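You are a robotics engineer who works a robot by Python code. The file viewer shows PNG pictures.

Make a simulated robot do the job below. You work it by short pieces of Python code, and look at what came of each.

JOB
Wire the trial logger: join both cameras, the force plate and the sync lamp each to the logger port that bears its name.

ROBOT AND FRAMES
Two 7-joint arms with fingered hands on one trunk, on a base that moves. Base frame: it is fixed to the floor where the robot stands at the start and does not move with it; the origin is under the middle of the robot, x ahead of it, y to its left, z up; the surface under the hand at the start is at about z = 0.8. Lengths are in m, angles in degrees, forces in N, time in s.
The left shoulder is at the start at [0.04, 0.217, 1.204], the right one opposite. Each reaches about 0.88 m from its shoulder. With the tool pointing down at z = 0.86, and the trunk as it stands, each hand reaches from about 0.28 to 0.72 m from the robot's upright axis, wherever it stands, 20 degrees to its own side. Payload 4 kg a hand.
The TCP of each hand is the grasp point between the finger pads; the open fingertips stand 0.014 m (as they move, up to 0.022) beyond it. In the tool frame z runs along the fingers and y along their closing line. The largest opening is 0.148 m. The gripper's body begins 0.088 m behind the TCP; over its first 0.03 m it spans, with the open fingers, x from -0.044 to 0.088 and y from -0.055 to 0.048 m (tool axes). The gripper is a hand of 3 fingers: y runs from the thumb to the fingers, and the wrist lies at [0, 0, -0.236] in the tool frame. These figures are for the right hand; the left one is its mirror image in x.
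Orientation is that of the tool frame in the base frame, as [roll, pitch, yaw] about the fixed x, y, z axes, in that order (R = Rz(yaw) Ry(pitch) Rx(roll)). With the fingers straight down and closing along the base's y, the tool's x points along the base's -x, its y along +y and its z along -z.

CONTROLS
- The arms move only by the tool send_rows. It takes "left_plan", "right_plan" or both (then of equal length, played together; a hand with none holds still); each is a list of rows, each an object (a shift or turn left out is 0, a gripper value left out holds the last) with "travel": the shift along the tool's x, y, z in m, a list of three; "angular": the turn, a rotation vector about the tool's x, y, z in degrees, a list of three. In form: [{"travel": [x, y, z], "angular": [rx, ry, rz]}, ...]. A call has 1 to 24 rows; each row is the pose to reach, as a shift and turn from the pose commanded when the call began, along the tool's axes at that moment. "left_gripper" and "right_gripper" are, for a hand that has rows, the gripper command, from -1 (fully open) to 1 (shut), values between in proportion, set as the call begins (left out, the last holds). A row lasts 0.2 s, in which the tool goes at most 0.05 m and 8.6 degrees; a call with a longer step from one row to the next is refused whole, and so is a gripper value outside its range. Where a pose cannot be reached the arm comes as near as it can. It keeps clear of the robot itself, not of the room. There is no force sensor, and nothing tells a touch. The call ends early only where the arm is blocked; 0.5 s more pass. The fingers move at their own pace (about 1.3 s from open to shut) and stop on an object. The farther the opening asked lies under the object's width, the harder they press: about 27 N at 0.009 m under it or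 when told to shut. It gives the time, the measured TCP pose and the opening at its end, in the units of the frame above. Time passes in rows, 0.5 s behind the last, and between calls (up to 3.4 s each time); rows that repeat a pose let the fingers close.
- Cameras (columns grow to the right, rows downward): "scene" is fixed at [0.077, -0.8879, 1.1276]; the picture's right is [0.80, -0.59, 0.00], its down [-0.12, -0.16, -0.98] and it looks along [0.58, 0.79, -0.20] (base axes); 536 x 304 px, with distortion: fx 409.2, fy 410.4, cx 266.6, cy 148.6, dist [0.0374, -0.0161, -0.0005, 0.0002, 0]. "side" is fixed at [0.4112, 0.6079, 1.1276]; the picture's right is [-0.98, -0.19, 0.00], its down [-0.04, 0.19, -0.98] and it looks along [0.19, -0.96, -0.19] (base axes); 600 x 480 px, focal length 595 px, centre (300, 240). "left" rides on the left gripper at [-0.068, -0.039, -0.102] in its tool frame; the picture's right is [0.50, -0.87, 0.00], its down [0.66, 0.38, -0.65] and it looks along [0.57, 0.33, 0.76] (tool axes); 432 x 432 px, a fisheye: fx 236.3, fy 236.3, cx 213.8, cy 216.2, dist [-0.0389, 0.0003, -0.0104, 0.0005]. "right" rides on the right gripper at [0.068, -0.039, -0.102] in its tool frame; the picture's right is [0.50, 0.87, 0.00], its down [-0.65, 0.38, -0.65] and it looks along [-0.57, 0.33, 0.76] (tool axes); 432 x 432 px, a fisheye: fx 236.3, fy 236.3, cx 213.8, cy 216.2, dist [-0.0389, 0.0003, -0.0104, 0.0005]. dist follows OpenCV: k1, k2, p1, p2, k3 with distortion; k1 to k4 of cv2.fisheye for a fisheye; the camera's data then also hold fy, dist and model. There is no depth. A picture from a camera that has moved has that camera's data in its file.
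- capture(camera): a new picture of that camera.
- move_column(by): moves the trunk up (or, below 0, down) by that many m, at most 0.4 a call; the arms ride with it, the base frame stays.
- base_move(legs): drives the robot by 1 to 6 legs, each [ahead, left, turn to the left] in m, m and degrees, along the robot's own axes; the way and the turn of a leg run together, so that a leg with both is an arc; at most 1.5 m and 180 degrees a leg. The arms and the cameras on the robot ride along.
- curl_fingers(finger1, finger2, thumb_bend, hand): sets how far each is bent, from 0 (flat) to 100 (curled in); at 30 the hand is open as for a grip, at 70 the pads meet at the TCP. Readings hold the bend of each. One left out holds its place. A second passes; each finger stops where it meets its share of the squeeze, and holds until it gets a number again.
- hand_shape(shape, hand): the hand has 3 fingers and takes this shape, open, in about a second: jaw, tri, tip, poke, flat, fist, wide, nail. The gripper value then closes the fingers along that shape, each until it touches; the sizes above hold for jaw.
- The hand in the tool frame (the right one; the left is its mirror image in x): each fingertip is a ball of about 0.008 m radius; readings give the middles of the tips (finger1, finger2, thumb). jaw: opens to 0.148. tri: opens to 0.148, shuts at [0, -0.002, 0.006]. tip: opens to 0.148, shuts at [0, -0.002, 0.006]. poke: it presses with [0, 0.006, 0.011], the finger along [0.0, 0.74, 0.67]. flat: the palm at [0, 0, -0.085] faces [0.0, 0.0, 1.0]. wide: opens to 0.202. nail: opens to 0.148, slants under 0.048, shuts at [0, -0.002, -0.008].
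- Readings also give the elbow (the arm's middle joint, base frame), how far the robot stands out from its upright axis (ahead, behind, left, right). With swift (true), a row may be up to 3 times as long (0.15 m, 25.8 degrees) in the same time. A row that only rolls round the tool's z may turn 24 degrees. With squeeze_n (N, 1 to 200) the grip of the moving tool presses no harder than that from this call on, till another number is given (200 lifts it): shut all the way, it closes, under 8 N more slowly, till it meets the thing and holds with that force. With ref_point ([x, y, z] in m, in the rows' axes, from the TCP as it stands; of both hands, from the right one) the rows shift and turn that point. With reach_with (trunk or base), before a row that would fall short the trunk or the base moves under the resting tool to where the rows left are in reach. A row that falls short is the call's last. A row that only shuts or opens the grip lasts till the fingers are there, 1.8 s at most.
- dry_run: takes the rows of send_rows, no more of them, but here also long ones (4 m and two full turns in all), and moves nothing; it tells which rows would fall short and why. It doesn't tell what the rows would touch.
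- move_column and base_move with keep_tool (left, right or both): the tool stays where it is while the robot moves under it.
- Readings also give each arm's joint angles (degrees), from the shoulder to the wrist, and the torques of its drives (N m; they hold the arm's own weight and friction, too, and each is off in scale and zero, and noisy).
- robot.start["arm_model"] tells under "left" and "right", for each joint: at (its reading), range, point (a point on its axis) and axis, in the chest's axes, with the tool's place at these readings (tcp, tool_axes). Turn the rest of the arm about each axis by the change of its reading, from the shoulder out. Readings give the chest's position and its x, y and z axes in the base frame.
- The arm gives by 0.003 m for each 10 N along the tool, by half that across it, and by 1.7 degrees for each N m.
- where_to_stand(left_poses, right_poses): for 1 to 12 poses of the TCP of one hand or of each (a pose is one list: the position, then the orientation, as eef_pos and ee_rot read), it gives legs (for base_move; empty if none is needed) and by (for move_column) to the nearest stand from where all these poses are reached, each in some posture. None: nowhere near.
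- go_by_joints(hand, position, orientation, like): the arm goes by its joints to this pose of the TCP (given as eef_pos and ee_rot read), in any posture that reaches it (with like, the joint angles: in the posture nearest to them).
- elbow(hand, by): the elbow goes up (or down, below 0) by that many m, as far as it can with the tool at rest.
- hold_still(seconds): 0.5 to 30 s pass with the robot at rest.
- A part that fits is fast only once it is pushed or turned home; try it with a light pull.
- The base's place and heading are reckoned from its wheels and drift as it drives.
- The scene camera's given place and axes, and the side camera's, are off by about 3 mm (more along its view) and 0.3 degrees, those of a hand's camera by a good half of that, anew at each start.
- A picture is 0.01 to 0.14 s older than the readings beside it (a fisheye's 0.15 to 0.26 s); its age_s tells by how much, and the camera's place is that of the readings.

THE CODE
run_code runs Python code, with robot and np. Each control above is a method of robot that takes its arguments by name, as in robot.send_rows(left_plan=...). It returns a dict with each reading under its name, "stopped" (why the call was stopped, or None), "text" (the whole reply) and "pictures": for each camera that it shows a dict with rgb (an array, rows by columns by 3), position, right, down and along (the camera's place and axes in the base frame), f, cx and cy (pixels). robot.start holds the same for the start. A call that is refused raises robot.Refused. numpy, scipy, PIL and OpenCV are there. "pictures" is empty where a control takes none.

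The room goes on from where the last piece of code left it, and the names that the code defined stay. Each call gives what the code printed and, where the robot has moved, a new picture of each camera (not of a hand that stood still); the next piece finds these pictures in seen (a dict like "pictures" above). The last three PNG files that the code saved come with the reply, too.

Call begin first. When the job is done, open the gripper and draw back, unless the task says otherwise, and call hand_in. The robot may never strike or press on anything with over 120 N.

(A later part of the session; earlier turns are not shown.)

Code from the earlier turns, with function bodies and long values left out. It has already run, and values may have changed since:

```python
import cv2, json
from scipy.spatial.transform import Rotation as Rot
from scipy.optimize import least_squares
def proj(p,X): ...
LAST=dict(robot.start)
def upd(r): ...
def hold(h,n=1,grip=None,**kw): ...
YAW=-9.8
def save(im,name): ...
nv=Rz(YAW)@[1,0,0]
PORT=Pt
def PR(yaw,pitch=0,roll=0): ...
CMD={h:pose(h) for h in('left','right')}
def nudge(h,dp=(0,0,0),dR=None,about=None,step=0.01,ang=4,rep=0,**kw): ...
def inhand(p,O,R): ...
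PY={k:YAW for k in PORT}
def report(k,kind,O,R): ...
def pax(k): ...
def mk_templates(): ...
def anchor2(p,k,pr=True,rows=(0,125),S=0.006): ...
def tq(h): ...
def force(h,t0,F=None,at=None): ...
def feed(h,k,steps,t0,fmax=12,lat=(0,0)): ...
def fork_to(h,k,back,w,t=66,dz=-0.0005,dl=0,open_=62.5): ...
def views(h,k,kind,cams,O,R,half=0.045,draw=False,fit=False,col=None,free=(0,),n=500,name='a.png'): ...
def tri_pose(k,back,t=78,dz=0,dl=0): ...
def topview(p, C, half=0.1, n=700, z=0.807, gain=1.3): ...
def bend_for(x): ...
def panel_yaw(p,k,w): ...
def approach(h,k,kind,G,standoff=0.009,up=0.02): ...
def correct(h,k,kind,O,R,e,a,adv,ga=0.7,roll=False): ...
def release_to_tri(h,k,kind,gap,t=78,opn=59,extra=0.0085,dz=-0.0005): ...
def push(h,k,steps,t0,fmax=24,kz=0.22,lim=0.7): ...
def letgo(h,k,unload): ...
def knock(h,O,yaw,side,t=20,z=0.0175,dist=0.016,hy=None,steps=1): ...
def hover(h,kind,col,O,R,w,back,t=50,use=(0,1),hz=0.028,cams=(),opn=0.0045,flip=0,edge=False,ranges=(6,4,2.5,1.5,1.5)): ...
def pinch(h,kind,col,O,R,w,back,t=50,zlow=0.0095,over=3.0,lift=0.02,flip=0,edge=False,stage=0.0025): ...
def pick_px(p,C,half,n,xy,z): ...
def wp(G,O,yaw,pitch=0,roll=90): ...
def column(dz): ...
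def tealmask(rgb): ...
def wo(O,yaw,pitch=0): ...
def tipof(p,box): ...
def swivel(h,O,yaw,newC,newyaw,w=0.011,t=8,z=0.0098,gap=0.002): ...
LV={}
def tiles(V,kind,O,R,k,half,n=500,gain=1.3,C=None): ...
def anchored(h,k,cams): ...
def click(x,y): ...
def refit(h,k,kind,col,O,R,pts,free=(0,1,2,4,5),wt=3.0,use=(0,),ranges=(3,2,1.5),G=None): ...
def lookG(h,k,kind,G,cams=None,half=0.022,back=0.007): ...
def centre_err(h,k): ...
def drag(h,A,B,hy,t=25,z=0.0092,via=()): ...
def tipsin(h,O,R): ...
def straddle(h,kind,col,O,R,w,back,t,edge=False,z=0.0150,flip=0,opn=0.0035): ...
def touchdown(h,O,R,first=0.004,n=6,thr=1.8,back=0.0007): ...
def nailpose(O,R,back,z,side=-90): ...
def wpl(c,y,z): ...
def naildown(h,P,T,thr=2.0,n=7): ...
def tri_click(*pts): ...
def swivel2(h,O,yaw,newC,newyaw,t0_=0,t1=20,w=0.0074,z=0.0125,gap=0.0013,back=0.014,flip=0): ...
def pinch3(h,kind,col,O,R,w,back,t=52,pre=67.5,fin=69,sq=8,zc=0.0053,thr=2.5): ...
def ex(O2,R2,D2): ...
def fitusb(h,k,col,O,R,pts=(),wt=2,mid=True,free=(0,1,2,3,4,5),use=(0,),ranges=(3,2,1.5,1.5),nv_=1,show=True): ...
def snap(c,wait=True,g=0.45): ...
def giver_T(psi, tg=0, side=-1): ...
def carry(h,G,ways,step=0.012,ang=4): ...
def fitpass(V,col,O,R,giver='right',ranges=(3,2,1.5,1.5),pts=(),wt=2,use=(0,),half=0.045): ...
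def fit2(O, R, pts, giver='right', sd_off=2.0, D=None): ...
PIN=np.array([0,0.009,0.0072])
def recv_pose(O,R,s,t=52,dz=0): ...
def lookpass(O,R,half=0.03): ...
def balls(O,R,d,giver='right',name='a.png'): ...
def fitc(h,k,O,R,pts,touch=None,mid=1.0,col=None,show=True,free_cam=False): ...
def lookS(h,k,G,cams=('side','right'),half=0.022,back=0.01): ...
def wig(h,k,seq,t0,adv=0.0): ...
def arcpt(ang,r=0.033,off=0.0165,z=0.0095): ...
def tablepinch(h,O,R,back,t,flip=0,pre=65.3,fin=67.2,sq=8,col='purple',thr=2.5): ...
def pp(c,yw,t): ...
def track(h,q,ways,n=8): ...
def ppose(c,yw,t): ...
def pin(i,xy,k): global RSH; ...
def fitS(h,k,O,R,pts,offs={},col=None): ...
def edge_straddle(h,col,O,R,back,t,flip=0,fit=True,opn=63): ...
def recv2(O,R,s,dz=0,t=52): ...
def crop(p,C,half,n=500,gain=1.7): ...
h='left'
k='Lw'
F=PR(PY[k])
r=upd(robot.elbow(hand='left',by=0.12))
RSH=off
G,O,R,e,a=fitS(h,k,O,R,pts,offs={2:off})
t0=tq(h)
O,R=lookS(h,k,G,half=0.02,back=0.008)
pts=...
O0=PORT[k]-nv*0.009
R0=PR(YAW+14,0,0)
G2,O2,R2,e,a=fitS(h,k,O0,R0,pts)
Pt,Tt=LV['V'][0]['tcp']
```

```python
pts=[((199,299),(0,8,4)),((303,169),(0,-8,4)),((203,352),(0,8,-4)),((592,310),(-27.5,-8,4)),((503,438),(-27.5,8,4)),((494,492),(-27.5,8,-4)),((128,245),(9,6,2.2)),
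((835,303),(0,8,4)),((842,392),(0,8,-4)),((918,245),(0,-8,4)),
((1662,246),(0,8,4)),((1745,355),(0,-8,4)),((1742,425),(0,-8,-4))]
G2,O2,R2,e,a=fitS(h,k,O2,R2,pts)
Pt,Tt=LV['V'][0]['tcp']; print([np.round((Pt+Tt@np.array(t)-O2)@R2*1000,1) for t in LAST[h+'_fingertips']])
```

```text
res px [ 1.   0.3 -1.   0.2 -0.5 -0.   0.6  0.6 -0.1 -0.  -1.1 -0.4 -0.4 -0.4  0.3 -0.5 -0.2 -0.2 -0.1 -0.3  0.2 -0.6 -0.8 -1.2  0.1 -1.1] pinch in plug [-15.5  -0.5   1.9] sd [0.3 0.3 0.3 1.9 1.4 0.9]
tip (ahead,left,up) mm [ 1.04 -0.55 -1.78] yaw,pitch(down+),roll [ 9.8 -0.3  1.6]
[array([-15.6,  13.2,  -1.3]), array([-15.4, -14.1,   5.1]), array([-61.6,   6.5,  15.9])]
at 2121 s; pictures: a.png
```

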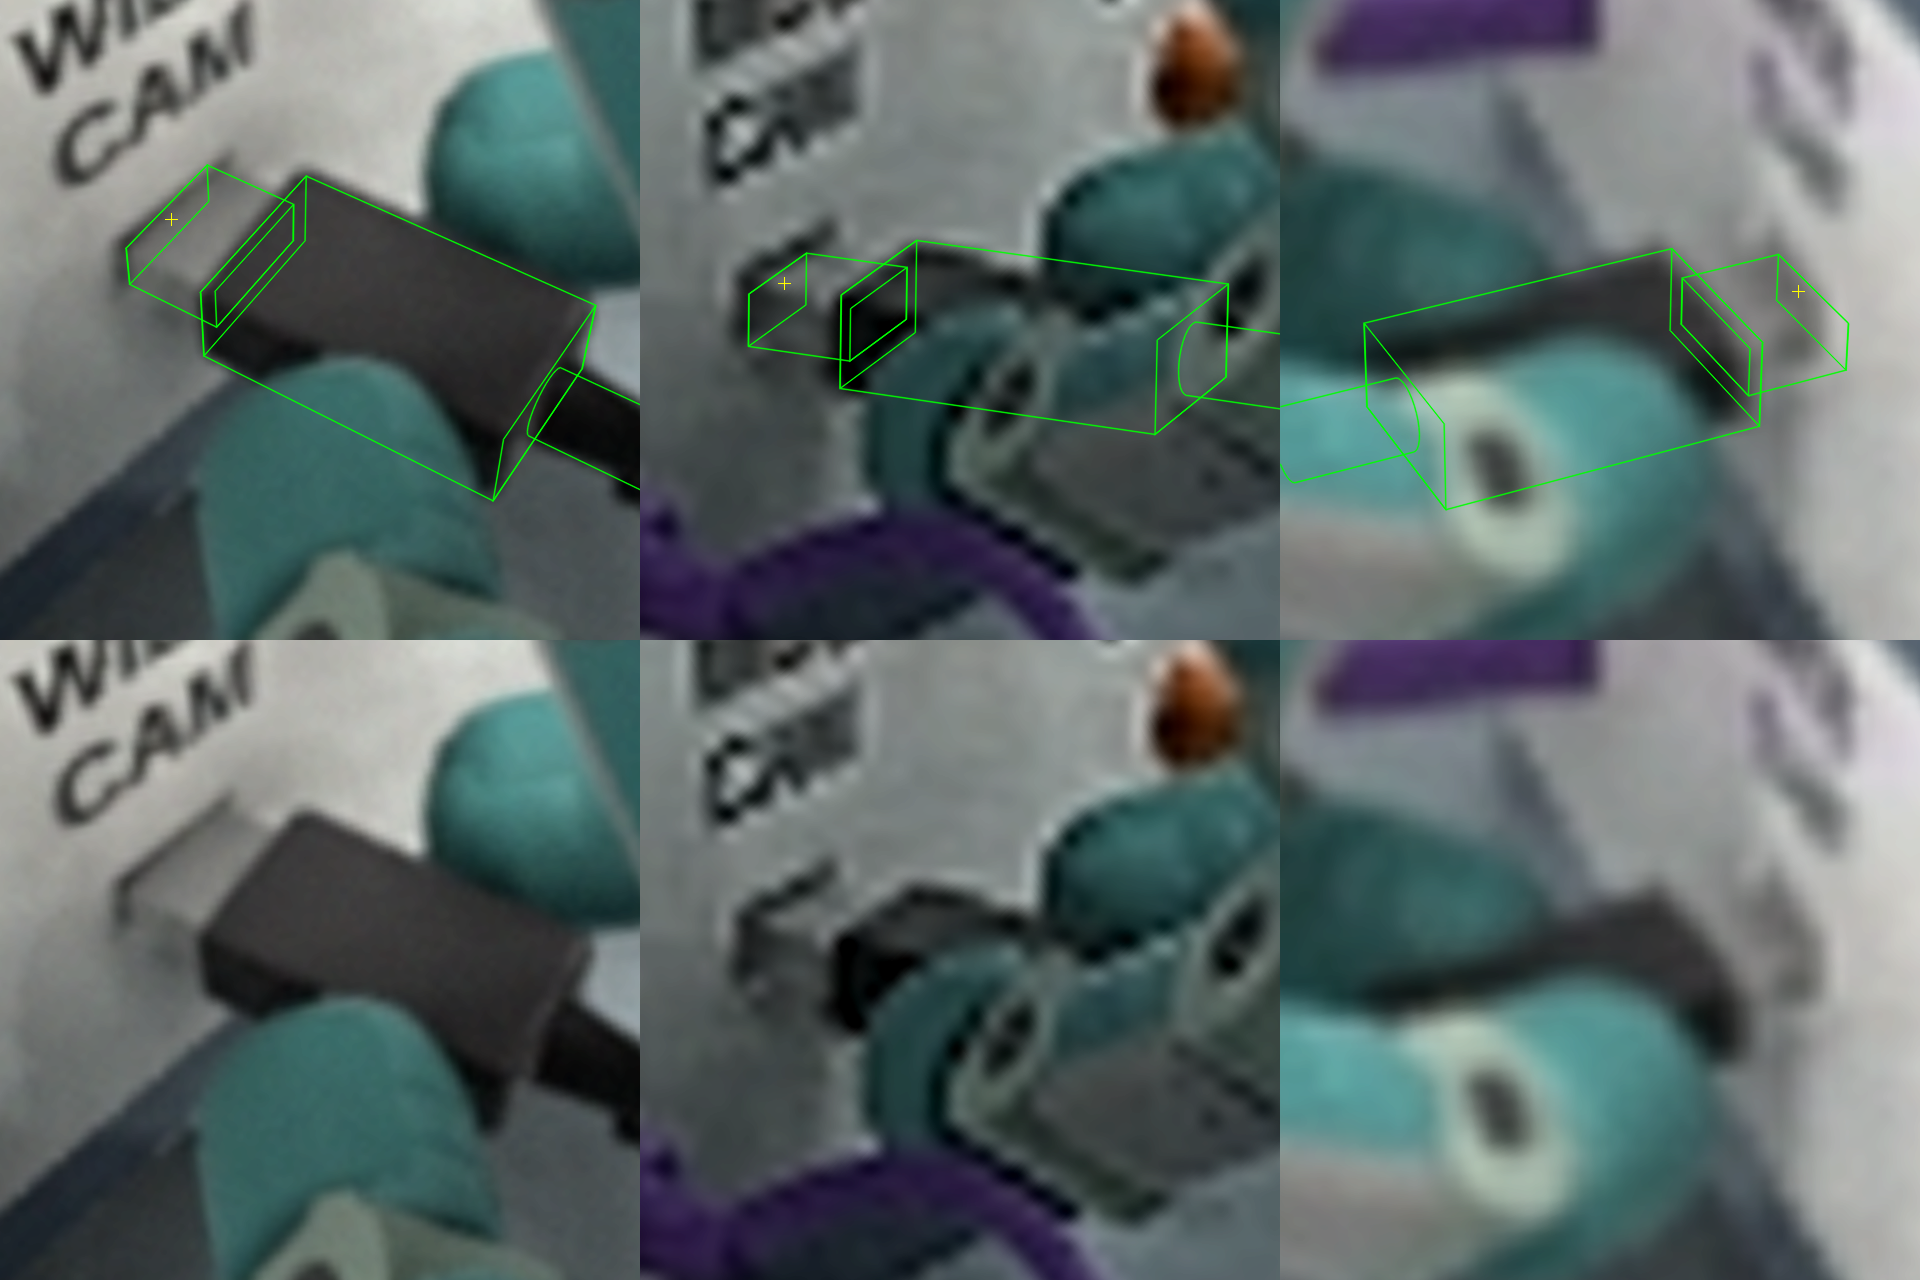

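```python
print('earlier pinch in tool',np.round((G[0]+G[1]@np.array([-0.0198,-0.0004,-0.0031]))*1000,1))
def fitL(h,k,O,R,pts,lines=[],tipw=3.0,camsd=0.5):
    V=LV['V']; ob=[(click(*xy),np.array(m,float)*1e-3) for xy,m in pts]; ln=[(click(*xy),np.array(m1,float)*1e-3,np.array(m2,float)*1e-3) for xy,m1,m2 in lines]
    Pt,Tt=V[0]['tcp']; F=PR(PY[k])
    def app(x): return O+x[:3]*1e-3,R@Rot.from_rotvec(x[3:6],degrees=True).as_matrix()
    def res(x):
        O2,R2=app(x); sh=x[6:].reshape(-1,3)*1e-3
        r=[(proj(V[i],O2+R2@m+sh[i])[0]-u)/0.5 for (i,u),m in ob]
        for (i,u),m1,m2 in ln:
            a_=proj(V[i],O2+R2@m1+sh[i])[0]; b_=proj(V[i],O2+R2@m2+sh[i])[0]; d=(b_-a_)/np.linalg.norm(b_-a_); r.append([((u-a_)[0]*d[1]-(u-a_)[1]*d[0])/0.4])
        tip=F.T@(O2+R2[:,0]*0.009-PORT[k])*1000
        r+= [tip[1:]*tipw,x[6:]/camsd,x[:6]*0.01]
        return np.concatenate(r)
    s=least_squares(res,np.zeros(6+3*len(V)),loss='soft_l1'); O2,R2=app(s.x)
    print('res px',np.round(s.fun[:2*len(ob)+len(ln)]*0.5,1),'cost',round(s.cost,1),'cam',np.round(s.x[6:],1))
    e,a=report(k,'usb',O2,R2); print([np.round((Pt+Tt@np.array(t)-O2)@R2*1000,1) for t in LAST[h+'_fingertips'][:2]])
    return O2,R2,e,a
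lines=[((1540,290),(0,8,4),(-27.5,8,4)),((1400,335),(0,8,4),(-27.5,8,4)),((1020,272),(0,-8,4),(-27.5,-8,4))]
for tw in (0,3):
    O3,R3,e,a=fitL(h,k,O2,R2,pts,lines,tipw=tw)
tiles(LV['V'],'usb',O3,R3,k,0.026,n=640,C=PORT[k]-nv*0.017,gain=2.0)
```

```text
earlier pinch in tool [-4.9  9.1  6.2]
res px [ 1.1  0.5 -0.6 -0.  -0.1 -0.1  0.7  0.2 -0.3  0.2 -0.9 -0.5  0.  -0.4  0.5 -0.  -0.2  0.2 -0.2  0.1  0.6  0.2 -0.5 -0.6  0.4 -0.8 -0.   0.4 -0.6] cost 10.7 cam [ 0.5 -0.4  0.2  0.1  0.1 -0.1 -0.7  0.2 -0. ]
tip (ahead,left,up) mm [ 1.   -0.46 -1.96] yaw,pitch(down+),roll [10.8 -2.3  1.1]
[array([-15.4,  13.5,  -0.2]), array([-15.4, -13.8,   6. ])]
res px [ 1.1  0.5 -0.3 -0.1  0.  -0.2  0.5  0.3 -0.7  0.5 -1.1 -0.4  0.2 -0.6  0.5 -0.1 -0.2  0.1 -0.2 -0.1  0.4  0.3 -0.8 -0.5  0.1 -0.8  0.1  0.3 -0.6] cost 14.6 cam [ 0.4 -0.4 -0.   0.   0.2 -0.5 -0.6  0.  -0.4]
tip (ahead,left,up) mm [ 0.8  -0.06 -1.07] yaw,pitch(down+),roll [11.3 -3.2  0.9]
[array([-15.2,  13.3,  -0.7]), array([-15.4, -14.1,   5.4])]
at 2121 s; pictures: a.png
```

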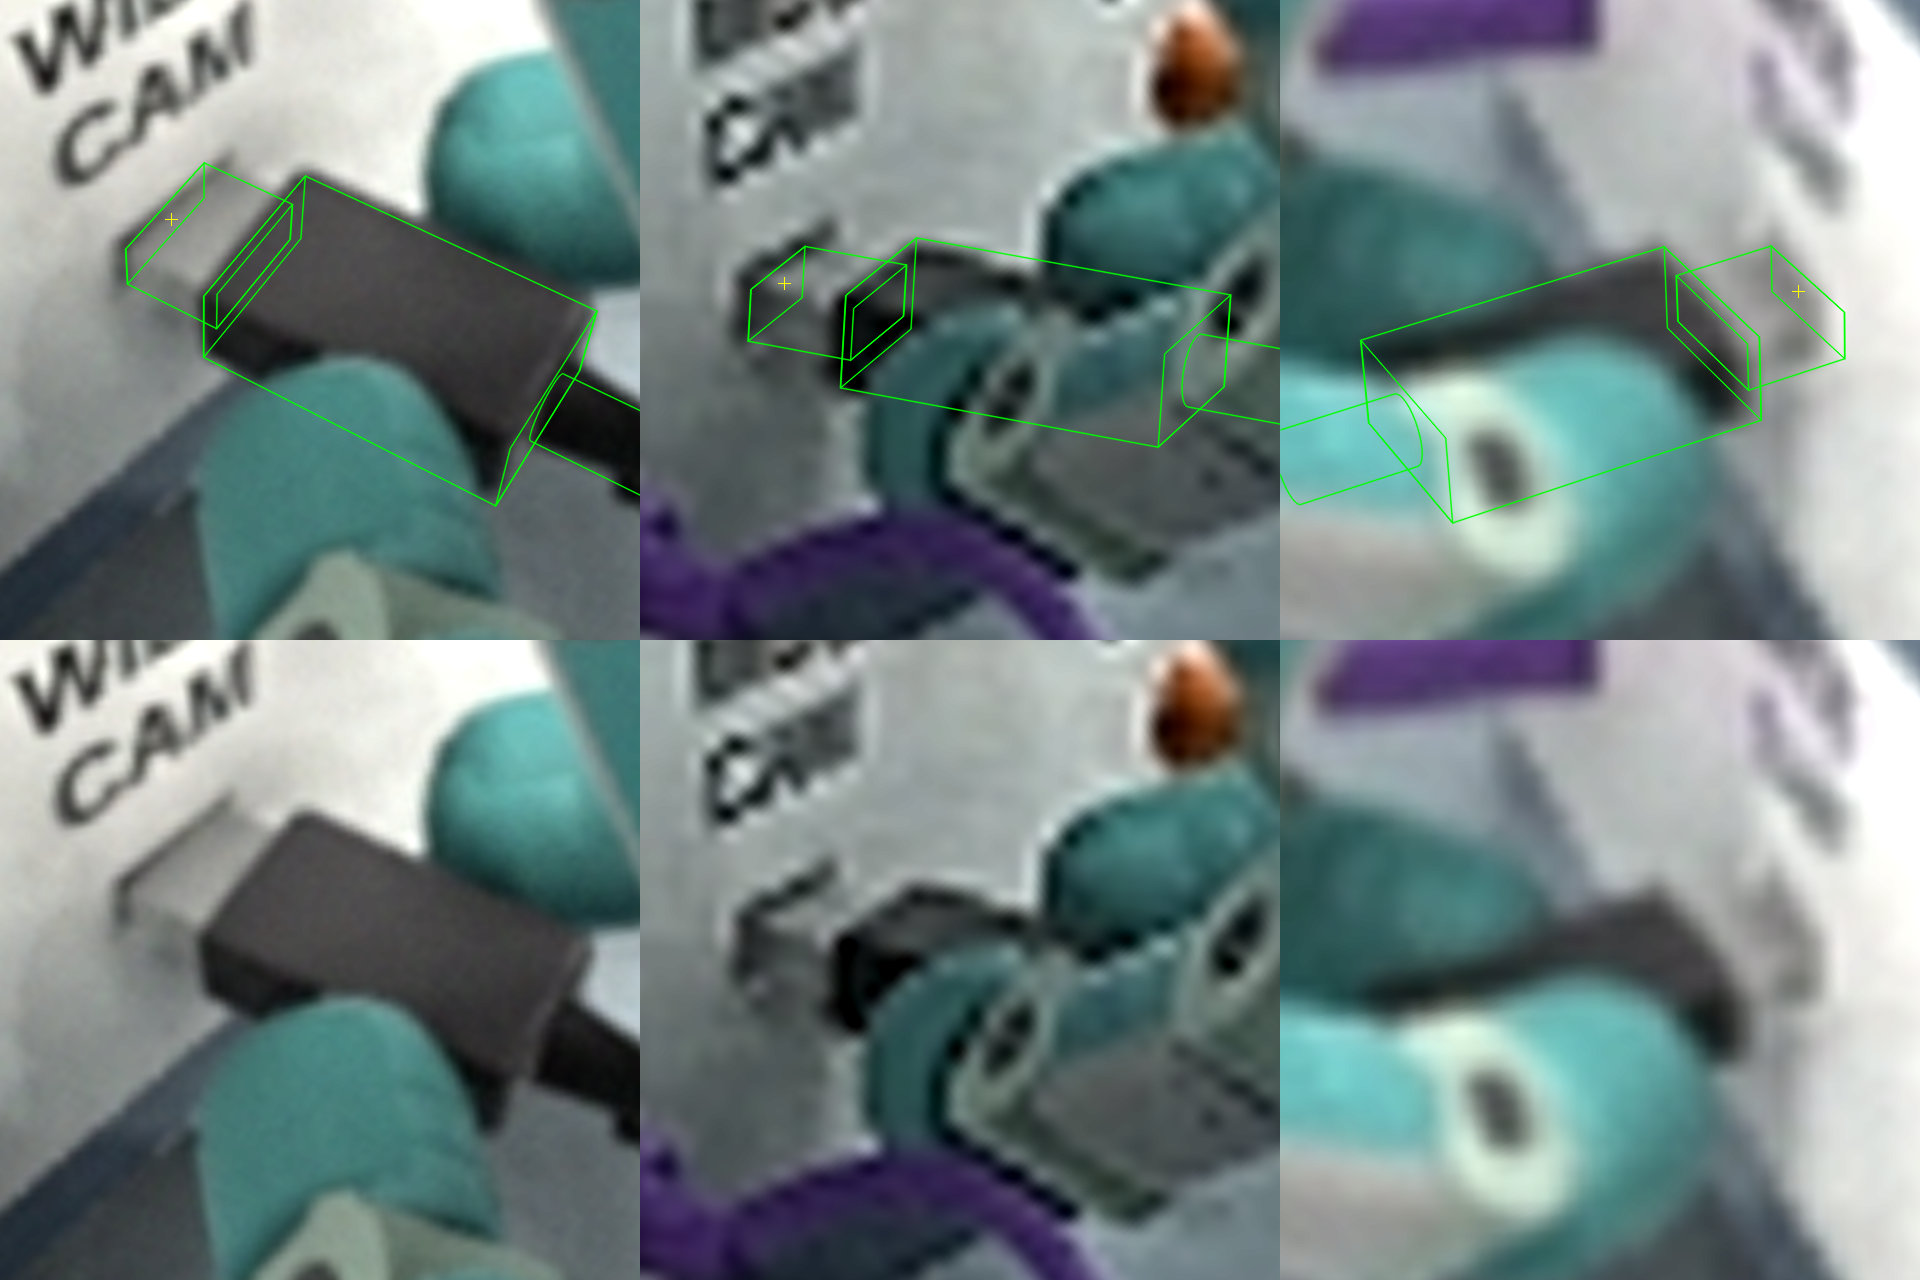

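```python
for kk,v in LAST.items():
    if kk.startswith('left'): print(kk,v)
balls(O3,R3,np.zeros(3),giver='none')
```

```text
left_eef_pos [0.7106, -0.145, 0.8499]
left_ee_rot [-132.9, -2.7, -96.4]
left_grip_width 0.0349
left_shape fingers
left_bend [66.0, 66.0, 100.0]
left_fingertips [[-0.0126, 0.0104, 0.0063], [0.0149, 0.005, 0.0057], [0.0003, 0.0291, -0.0378]]
left_joint angles [75.6, -11.4, -85.6, 51.2, 52.2, -72.4, -90.1]
left_joint torques [16.41, -5.21, 6.64, 2.32, -0.71, 0.21, -0.02]
left_elbow [0.3822, 0.1129, 1.0389]
left joints allow a turn about the tool's z of [90.0, -180.0]
left hand out of reach, approached as far as the arm can row 1
at 2121 s; pictures: a.png
```

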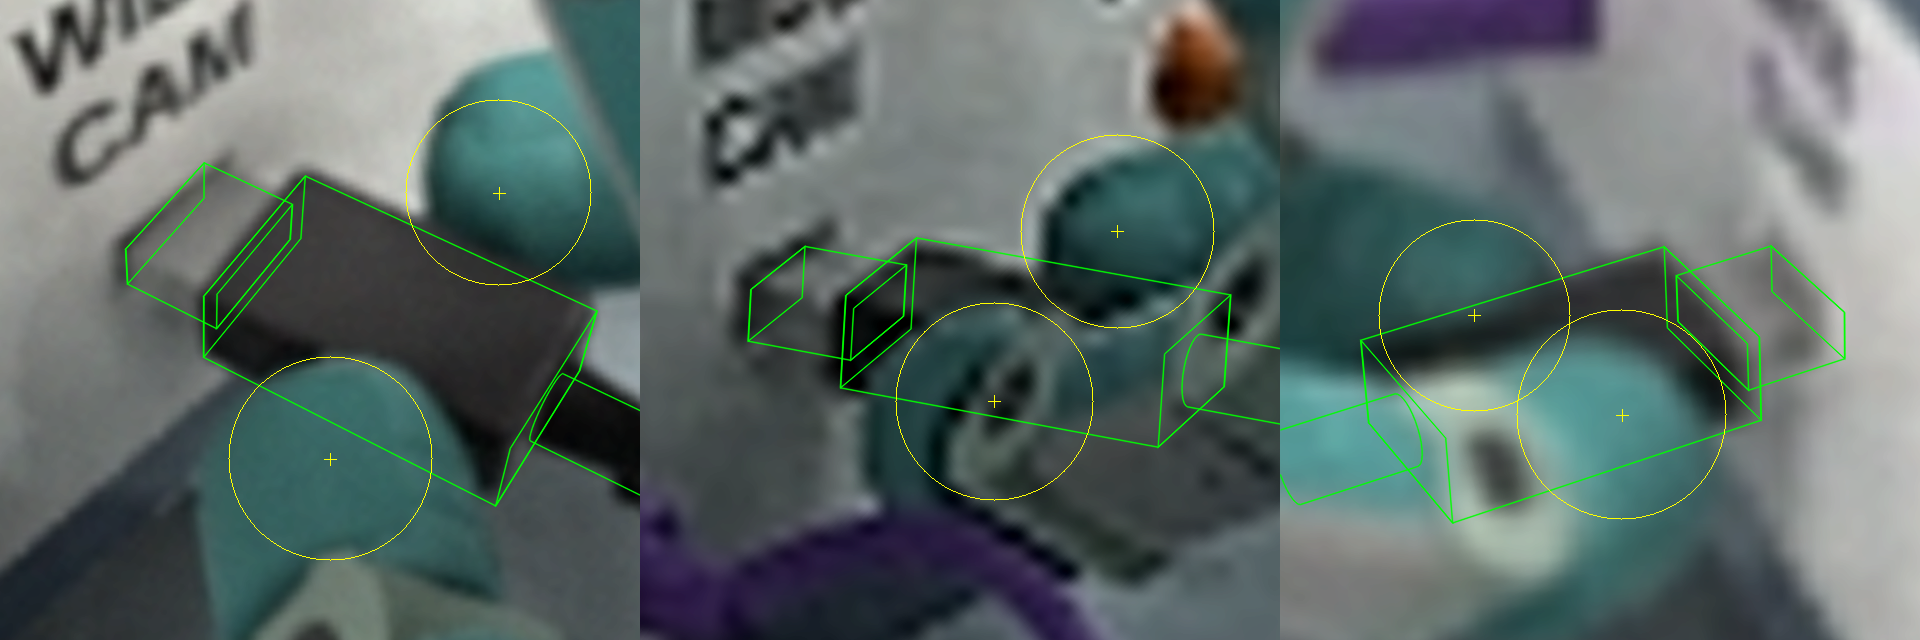

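```python
wig(h,k,[(2,-2.5),(2,-2.5),(1,2.0),(2,-2.0)],t0,adv=0.0)
V=anchored(h,k,[h,'side']); q=snap('right',wait=False,g=0.3); V.append(dict(q,position=q['position']+RSH))
def show(gap,half=0.026,n=640,fresh=True):
    global V
    if fresh:
        V=anchored(h,k,[h,'side']); q=snap('right',wait=False,g=0.3); V.append(dict(q,position=q['position']+RSH))
    tiles(V,'usb',PORT[k]-nv*gap*1e-3,F,k,half,n=n,C=PORT[k]-nv*0.017,gain=2.0); print(LAST[h+'_bend'],np.round(force(h,t0,F),1))
show(8,fresh=False)
```

```text
z -2.5 F [1.4 0.3 0. ] read-cmd [ 0.9 -1.  -0.7] [63.0, 68.0, 100.0]
z -2.5 F [ 0.4 -0.3 -0.2] read-cmd [ 0.7 -1.8 -0.3] [63.0, 68.0, 100.0]
y 2.0 F [ 1.4 -0.7 -0.3] read-cmd [ 1.1 -0.4  0.7] [63.0, 68.0, 100.0]
z -2.0 F [-0.2  0.2  0.4] read-cmd [0.  0.7 1.9] [63.0, 68.0, 100.0]
left anchor shift mm [-0.6  0.5 -0.8] ncc 0.89
[63.0, 68.0, 100.0] [ 0.6 -0.2  0. ]
at 2126 s; pictures: scene, left, side, a.png
```

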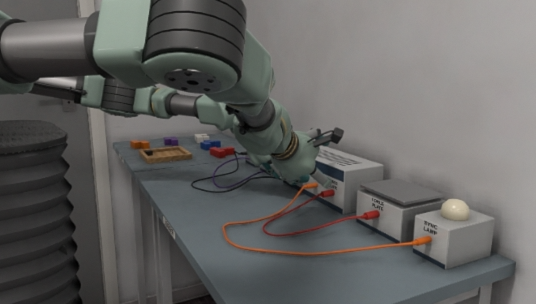

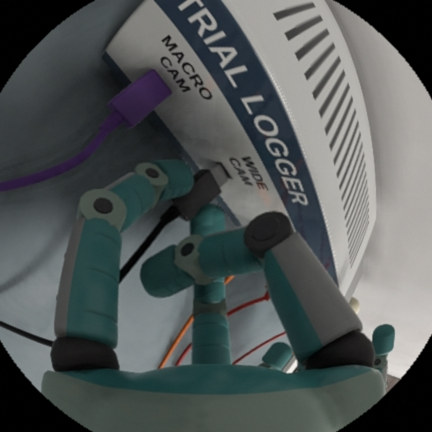

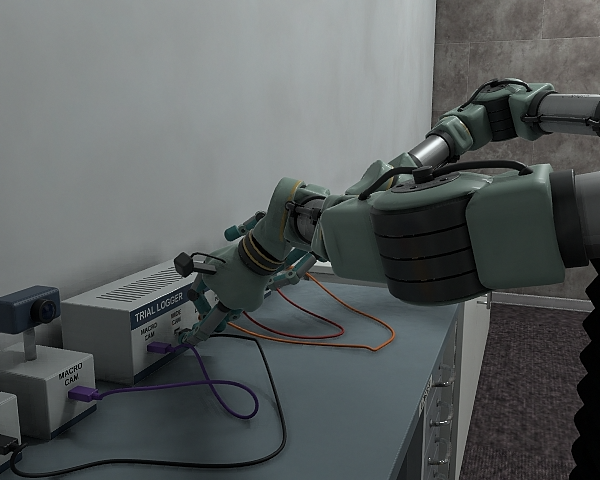

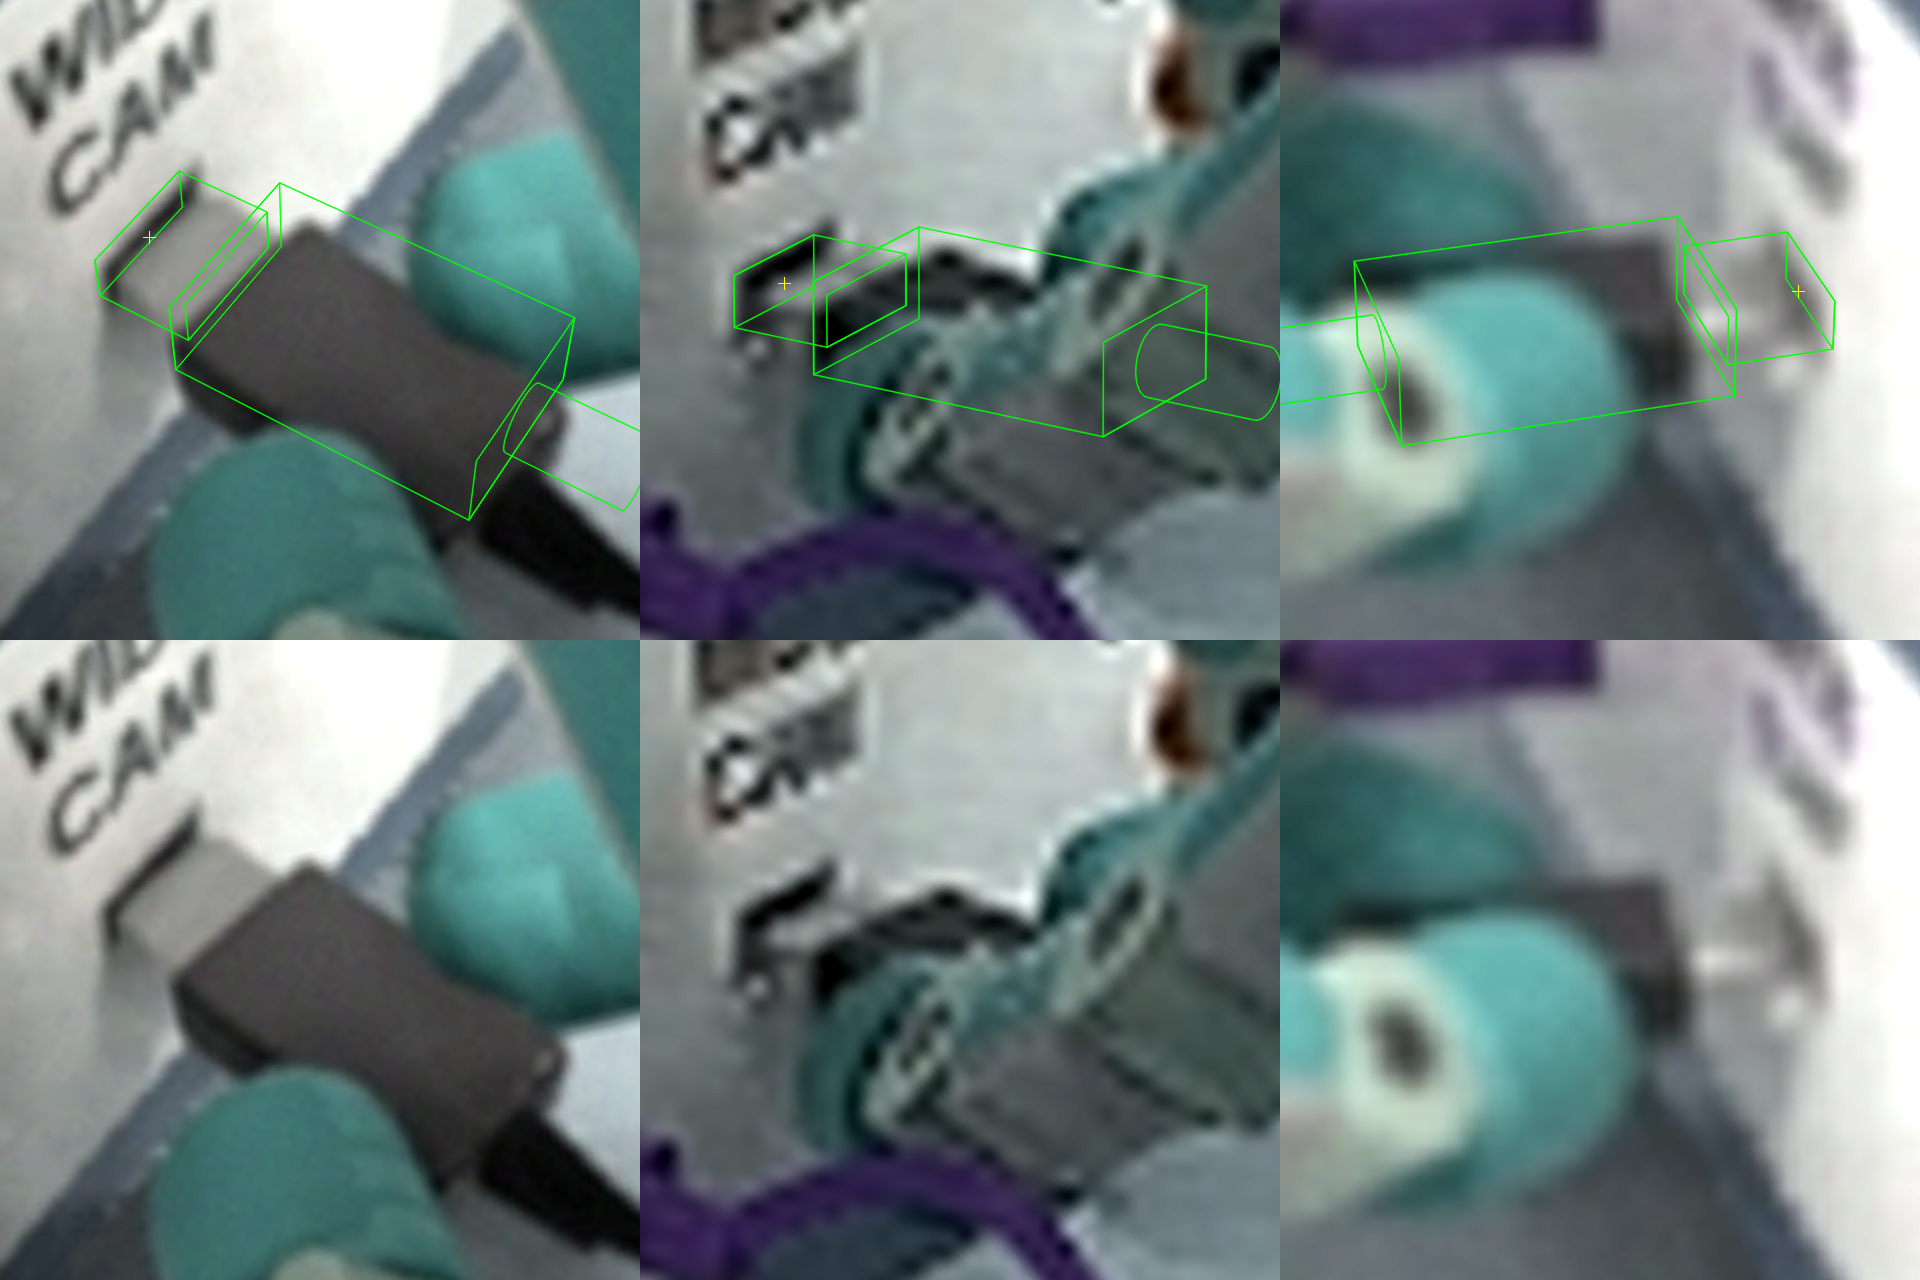

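```python
pts=[((172,345),(0,8,4)),((307,220),(0,-8,4)),((180,392),(0,8,-4)),((570,410),(-27.5,-8,4)),((447,540),(-27.5,8,4)),((120,272),(9,6,2.2)),((205,190),(9,-6,2.2)),
((815,315),(0,8,4)),((947,247),(0,-8,4)),
((1660,237),(0,8,4)),((1692,335),(0,-8,4)),((1690,405),(0,-8,-4))]
lines=[((1540,245),(0,8,4),(-27.5,8,4)),((1370,265),(0,8,4),(-27.5,8,4)),((1020,278),(0,-8,4),(-27.5,-8,4))]
O3,R3,e,a=fitL(h,k,PORT[k]-nv*0.01,PR(YAW-7,0,0),pts,lines,tipw=0,camsd=0.3)
tiles(LV['V'],'usb',O3,R3,k,0.026,n=640,C=PORT[k]-nv*0.017,gain=2.0)
```

```text
res px [ 0.9  0.4  0.1 -0.1 -0.  -0.3  0.5  0.7 -0.5 -0.4 -0.2 -1.2 -0.4  0.8  0.1 -0.3 -0.   0.4 -0.3 -0.1 -0.9  0.2  0.3 -0.2 -0.2 -0.1  0.1] cost 8.3 cam [ 0. -0. -0.  0. -0.  0. -0.  0. -0.]
tip (ahead,left,up) mm [-1.19 -0.4  -1.13] yaw,pitch(down+),roll [-8.8 -3.5 -2.4]
[array([-15.6,  12.8,  -0.3]), array([-13.3, -14. ,   2.4])]
at 2126 s; pictures: a.png
```

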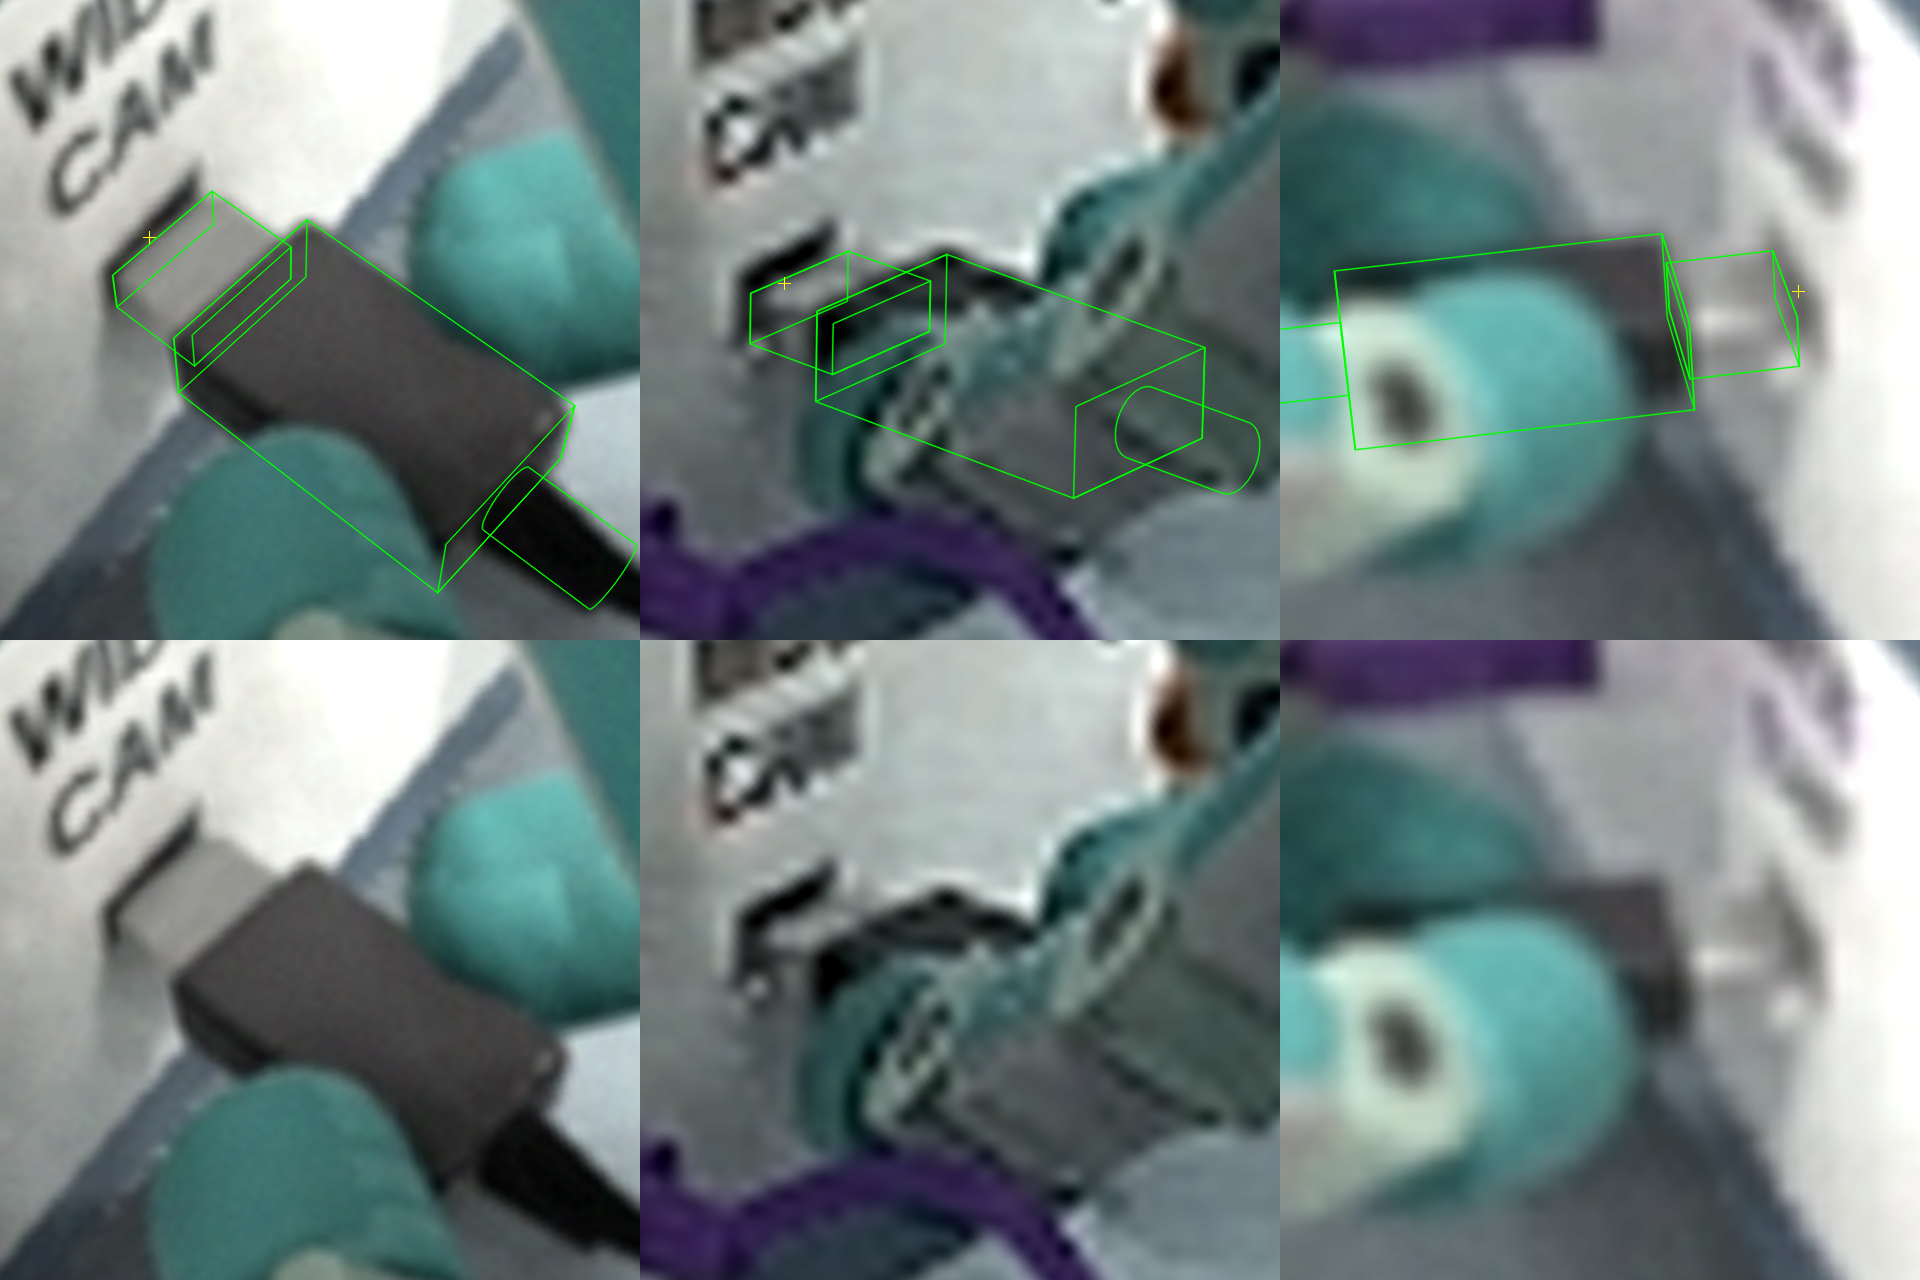

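```python
G=inhand(LV['V'][0],O3,R3)
nudge(h,-nv*0.003,free=False,step=0.002)
print(LAST[h+'_bend'],LAST[h+'_fingertips'],LAST[h+'_grip_width'])
hold(h,3,squeeze_n=26); print(LAST[h+'_bend'],LAST[h+'_fingertips'],LAST[h+'_grip_width'])
hold(h,3); print(LAST[h+'_bend'],LAST[h+'_fingertips'],LAST[h+'_grip_width'])
O,R=lookS(h,k,G,half=0.03,back=0.02); report(k,'usb',O,R)
```

```text
left cmd [ 0.7081 -0.1428  0.851 ] read-cmd [ 0.4 -0.7  1.5] [ 0.1  0.2 -0. ]
[63.0, 68.0, 100.0] [[-0.0174, 0.0108, 0.0081], [0.0095, 0.0092, 0.0059], [0.0003, 0.0291, -0.0378]] 0.0376
[66.0, 65.0, 100.0] [[-0.0109, 0.0088, 0.0073], [0.0154, 0.0044, 0.0072], [0.0003, 0.0291, -0.0378]] 0.0351
[62.0, 69.0, 100.0] [[-0.0176, 0.0088, 0.0087], [0.0103, 0.0079, 0.004], [0.0003, 0.0291, -0.0378]] 0.0388
left anchor shift mm [-1.4 -0.2 -0.7] ncc 0.90
tip (ahead,left,up) mm [-4.78 -1.7  -1.15] yaw,pitch(down+),roll [-8.8 -3.5 -2.4]
at 2129 s; pictures: scene, left, side, a.png
```

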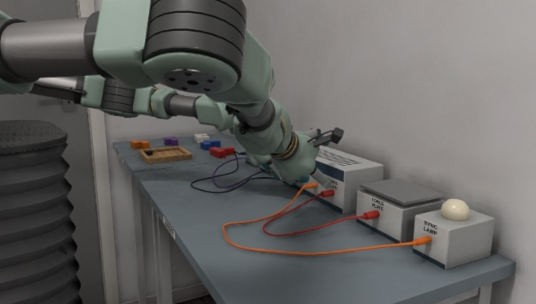

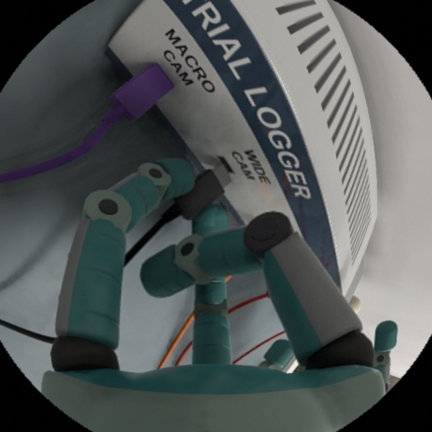

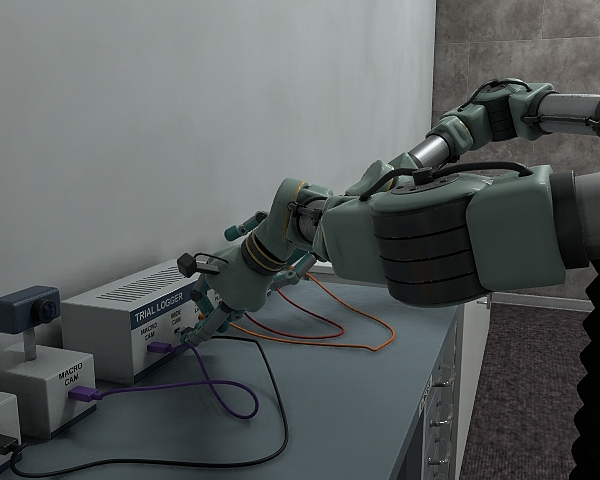

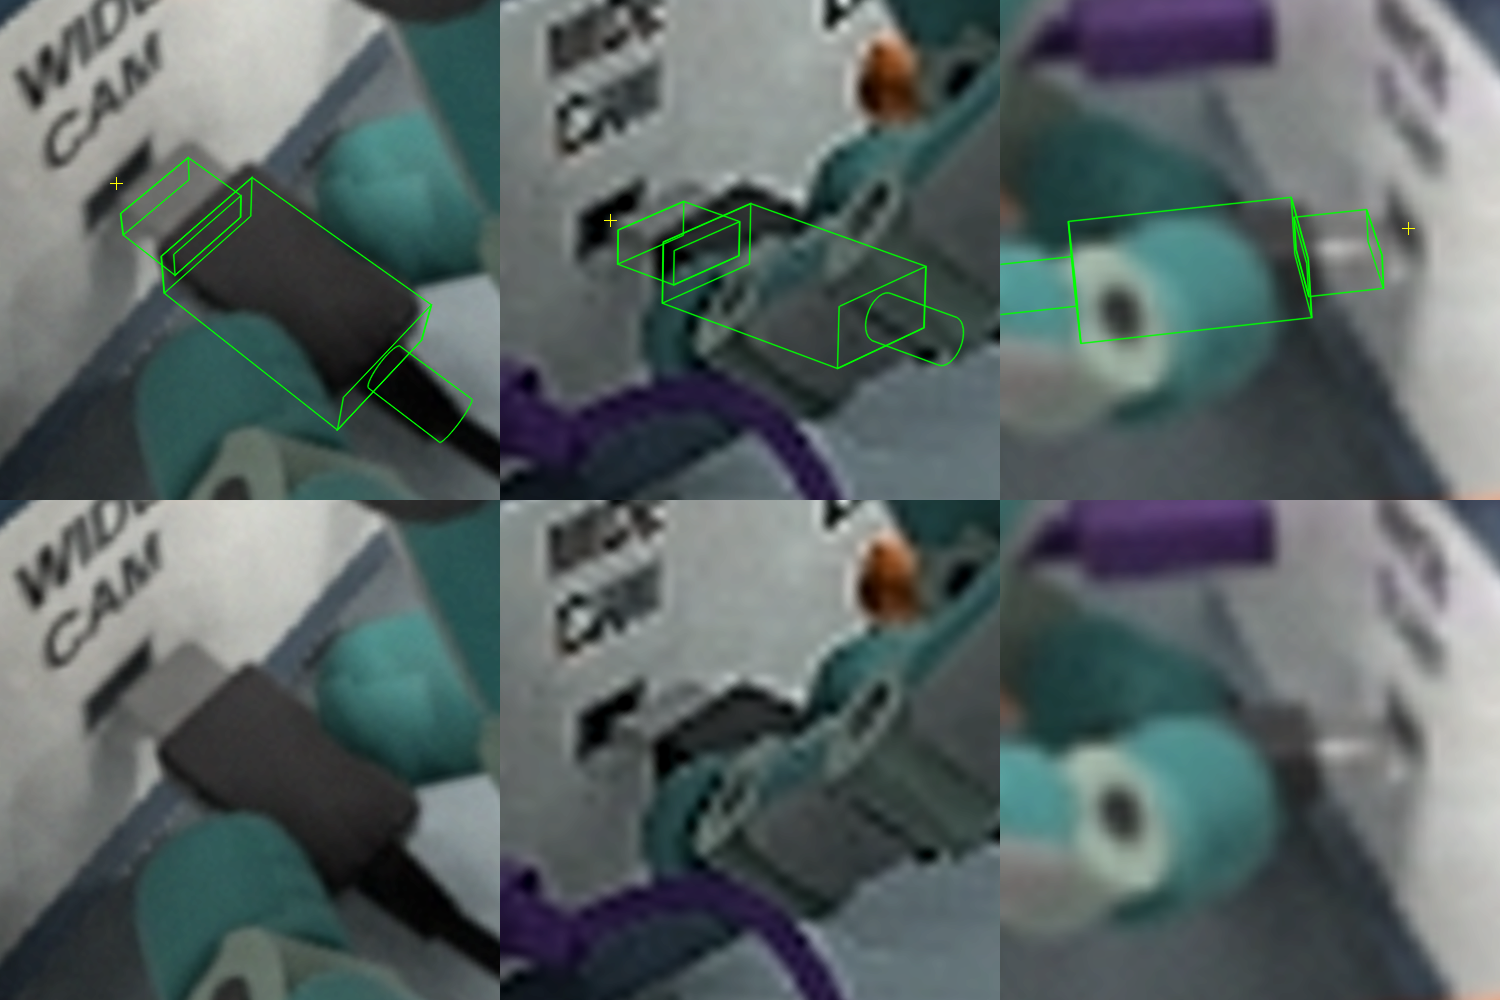

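```python
ims=[]
for j in range(4):
    r=upd(robot.capture(camera='left')); print(r.get('time'),r['left_bend'],r['left_fingertips'][:2])
    ims.append(cv2.resize(r['pictures']['left']['rgb'][130:250,140:260],None,fx=3.5,fy=3.5,interpolation=cv2.INTER_CUBIC))
save(np.clip(np.hstack(ims)*1.8,0,255).astype(np.uint8),'a.png')
```

```text
Traceback (most recent call last):
  File "code390", line 3, in <module>
    r=upd(robot.capture(camera='left')); print(r.get('time'),r['left_bend'],r['left_fingertips'][:2])
                                                             ~^^^^^^^^^^^^^
KeyError: 'left_bend'
at 2129 s; pictures: none, as the robot has not moved
```

```python
print(r['text'])
ims=[]
for j in range(4):
    r=robot.capture(camera='left'); print(r['text'][:80].replace('\n',' | '))
    ims.append(cv2.resize(r['pictures']['left']['rgb'][130:250,140:260],None,fx=3.5,fy=3.5,interpolation=cv2.INTER_CUBIC))
save(np.clip(np.hstack(ims)*1.8,0,255).astype(np.uint8),'a.png')
```

```text
taken
taken
taken
taken
taken
at 2129 s; pictures: a.png
```

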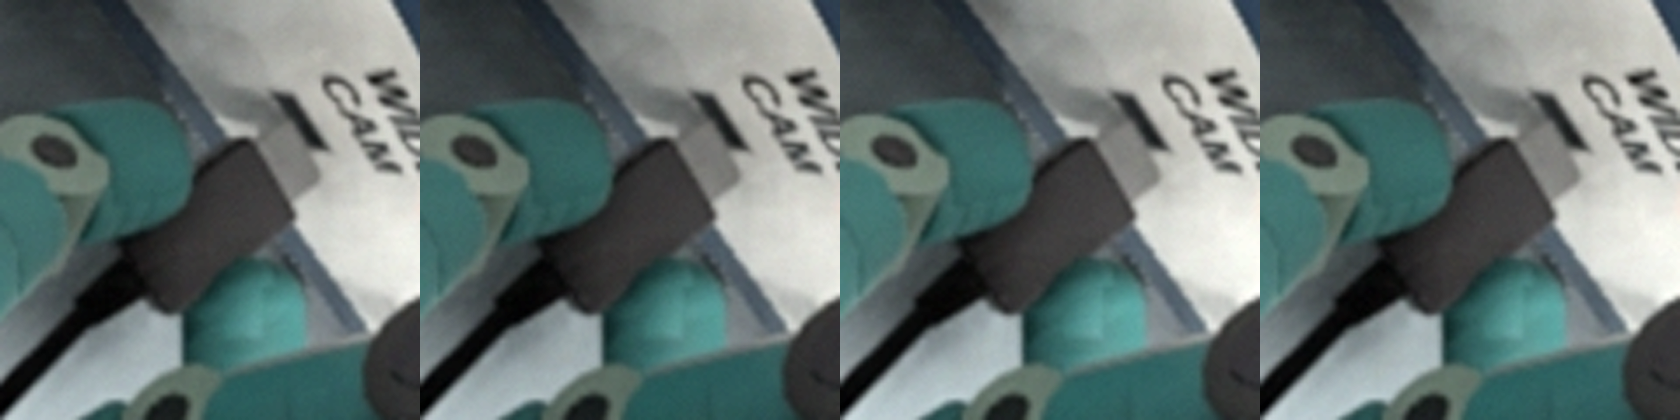

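```python
print(LAST['left_bend'],LAST['left_fingertips'][:2])
ims=ims[:1]
for j in range(2):
    r=upd(robot.hold_still(seconds=0.5)); print(r.get('time'),r['left_bend'],r['left_fingertips'][:2])
    r=robot.capture(camera='left')
    ims.append(cv2.resize(r['pictures']['left']['rgb'][130:250,140:260],None,fx=3.5,fy=3.5,interpolation=cv2.INTER_CUBIC))
save(np.clip(np.hstack(ims)*1.8,0,255).astype(np.uint8),'a.png')
```

```text
[62.0, 69.0, 100.0] [[-0.0176, 0.0088, 0.0087], [0.0094, 0.0082, 0.0037]]
2129.5 [62.0, 69.0, 100.0] [[-0.0176, 0.0088, 0.0087], [0.0094, 0.0082, 0.0037]]
2130.0 [62.0, 69.0, 100.0] [[-0.0176, 0.0088, 0.0087], [0.0094, 0.0082, 0.0037]]
at 2130 s; pictures: scene, side, a.png
```

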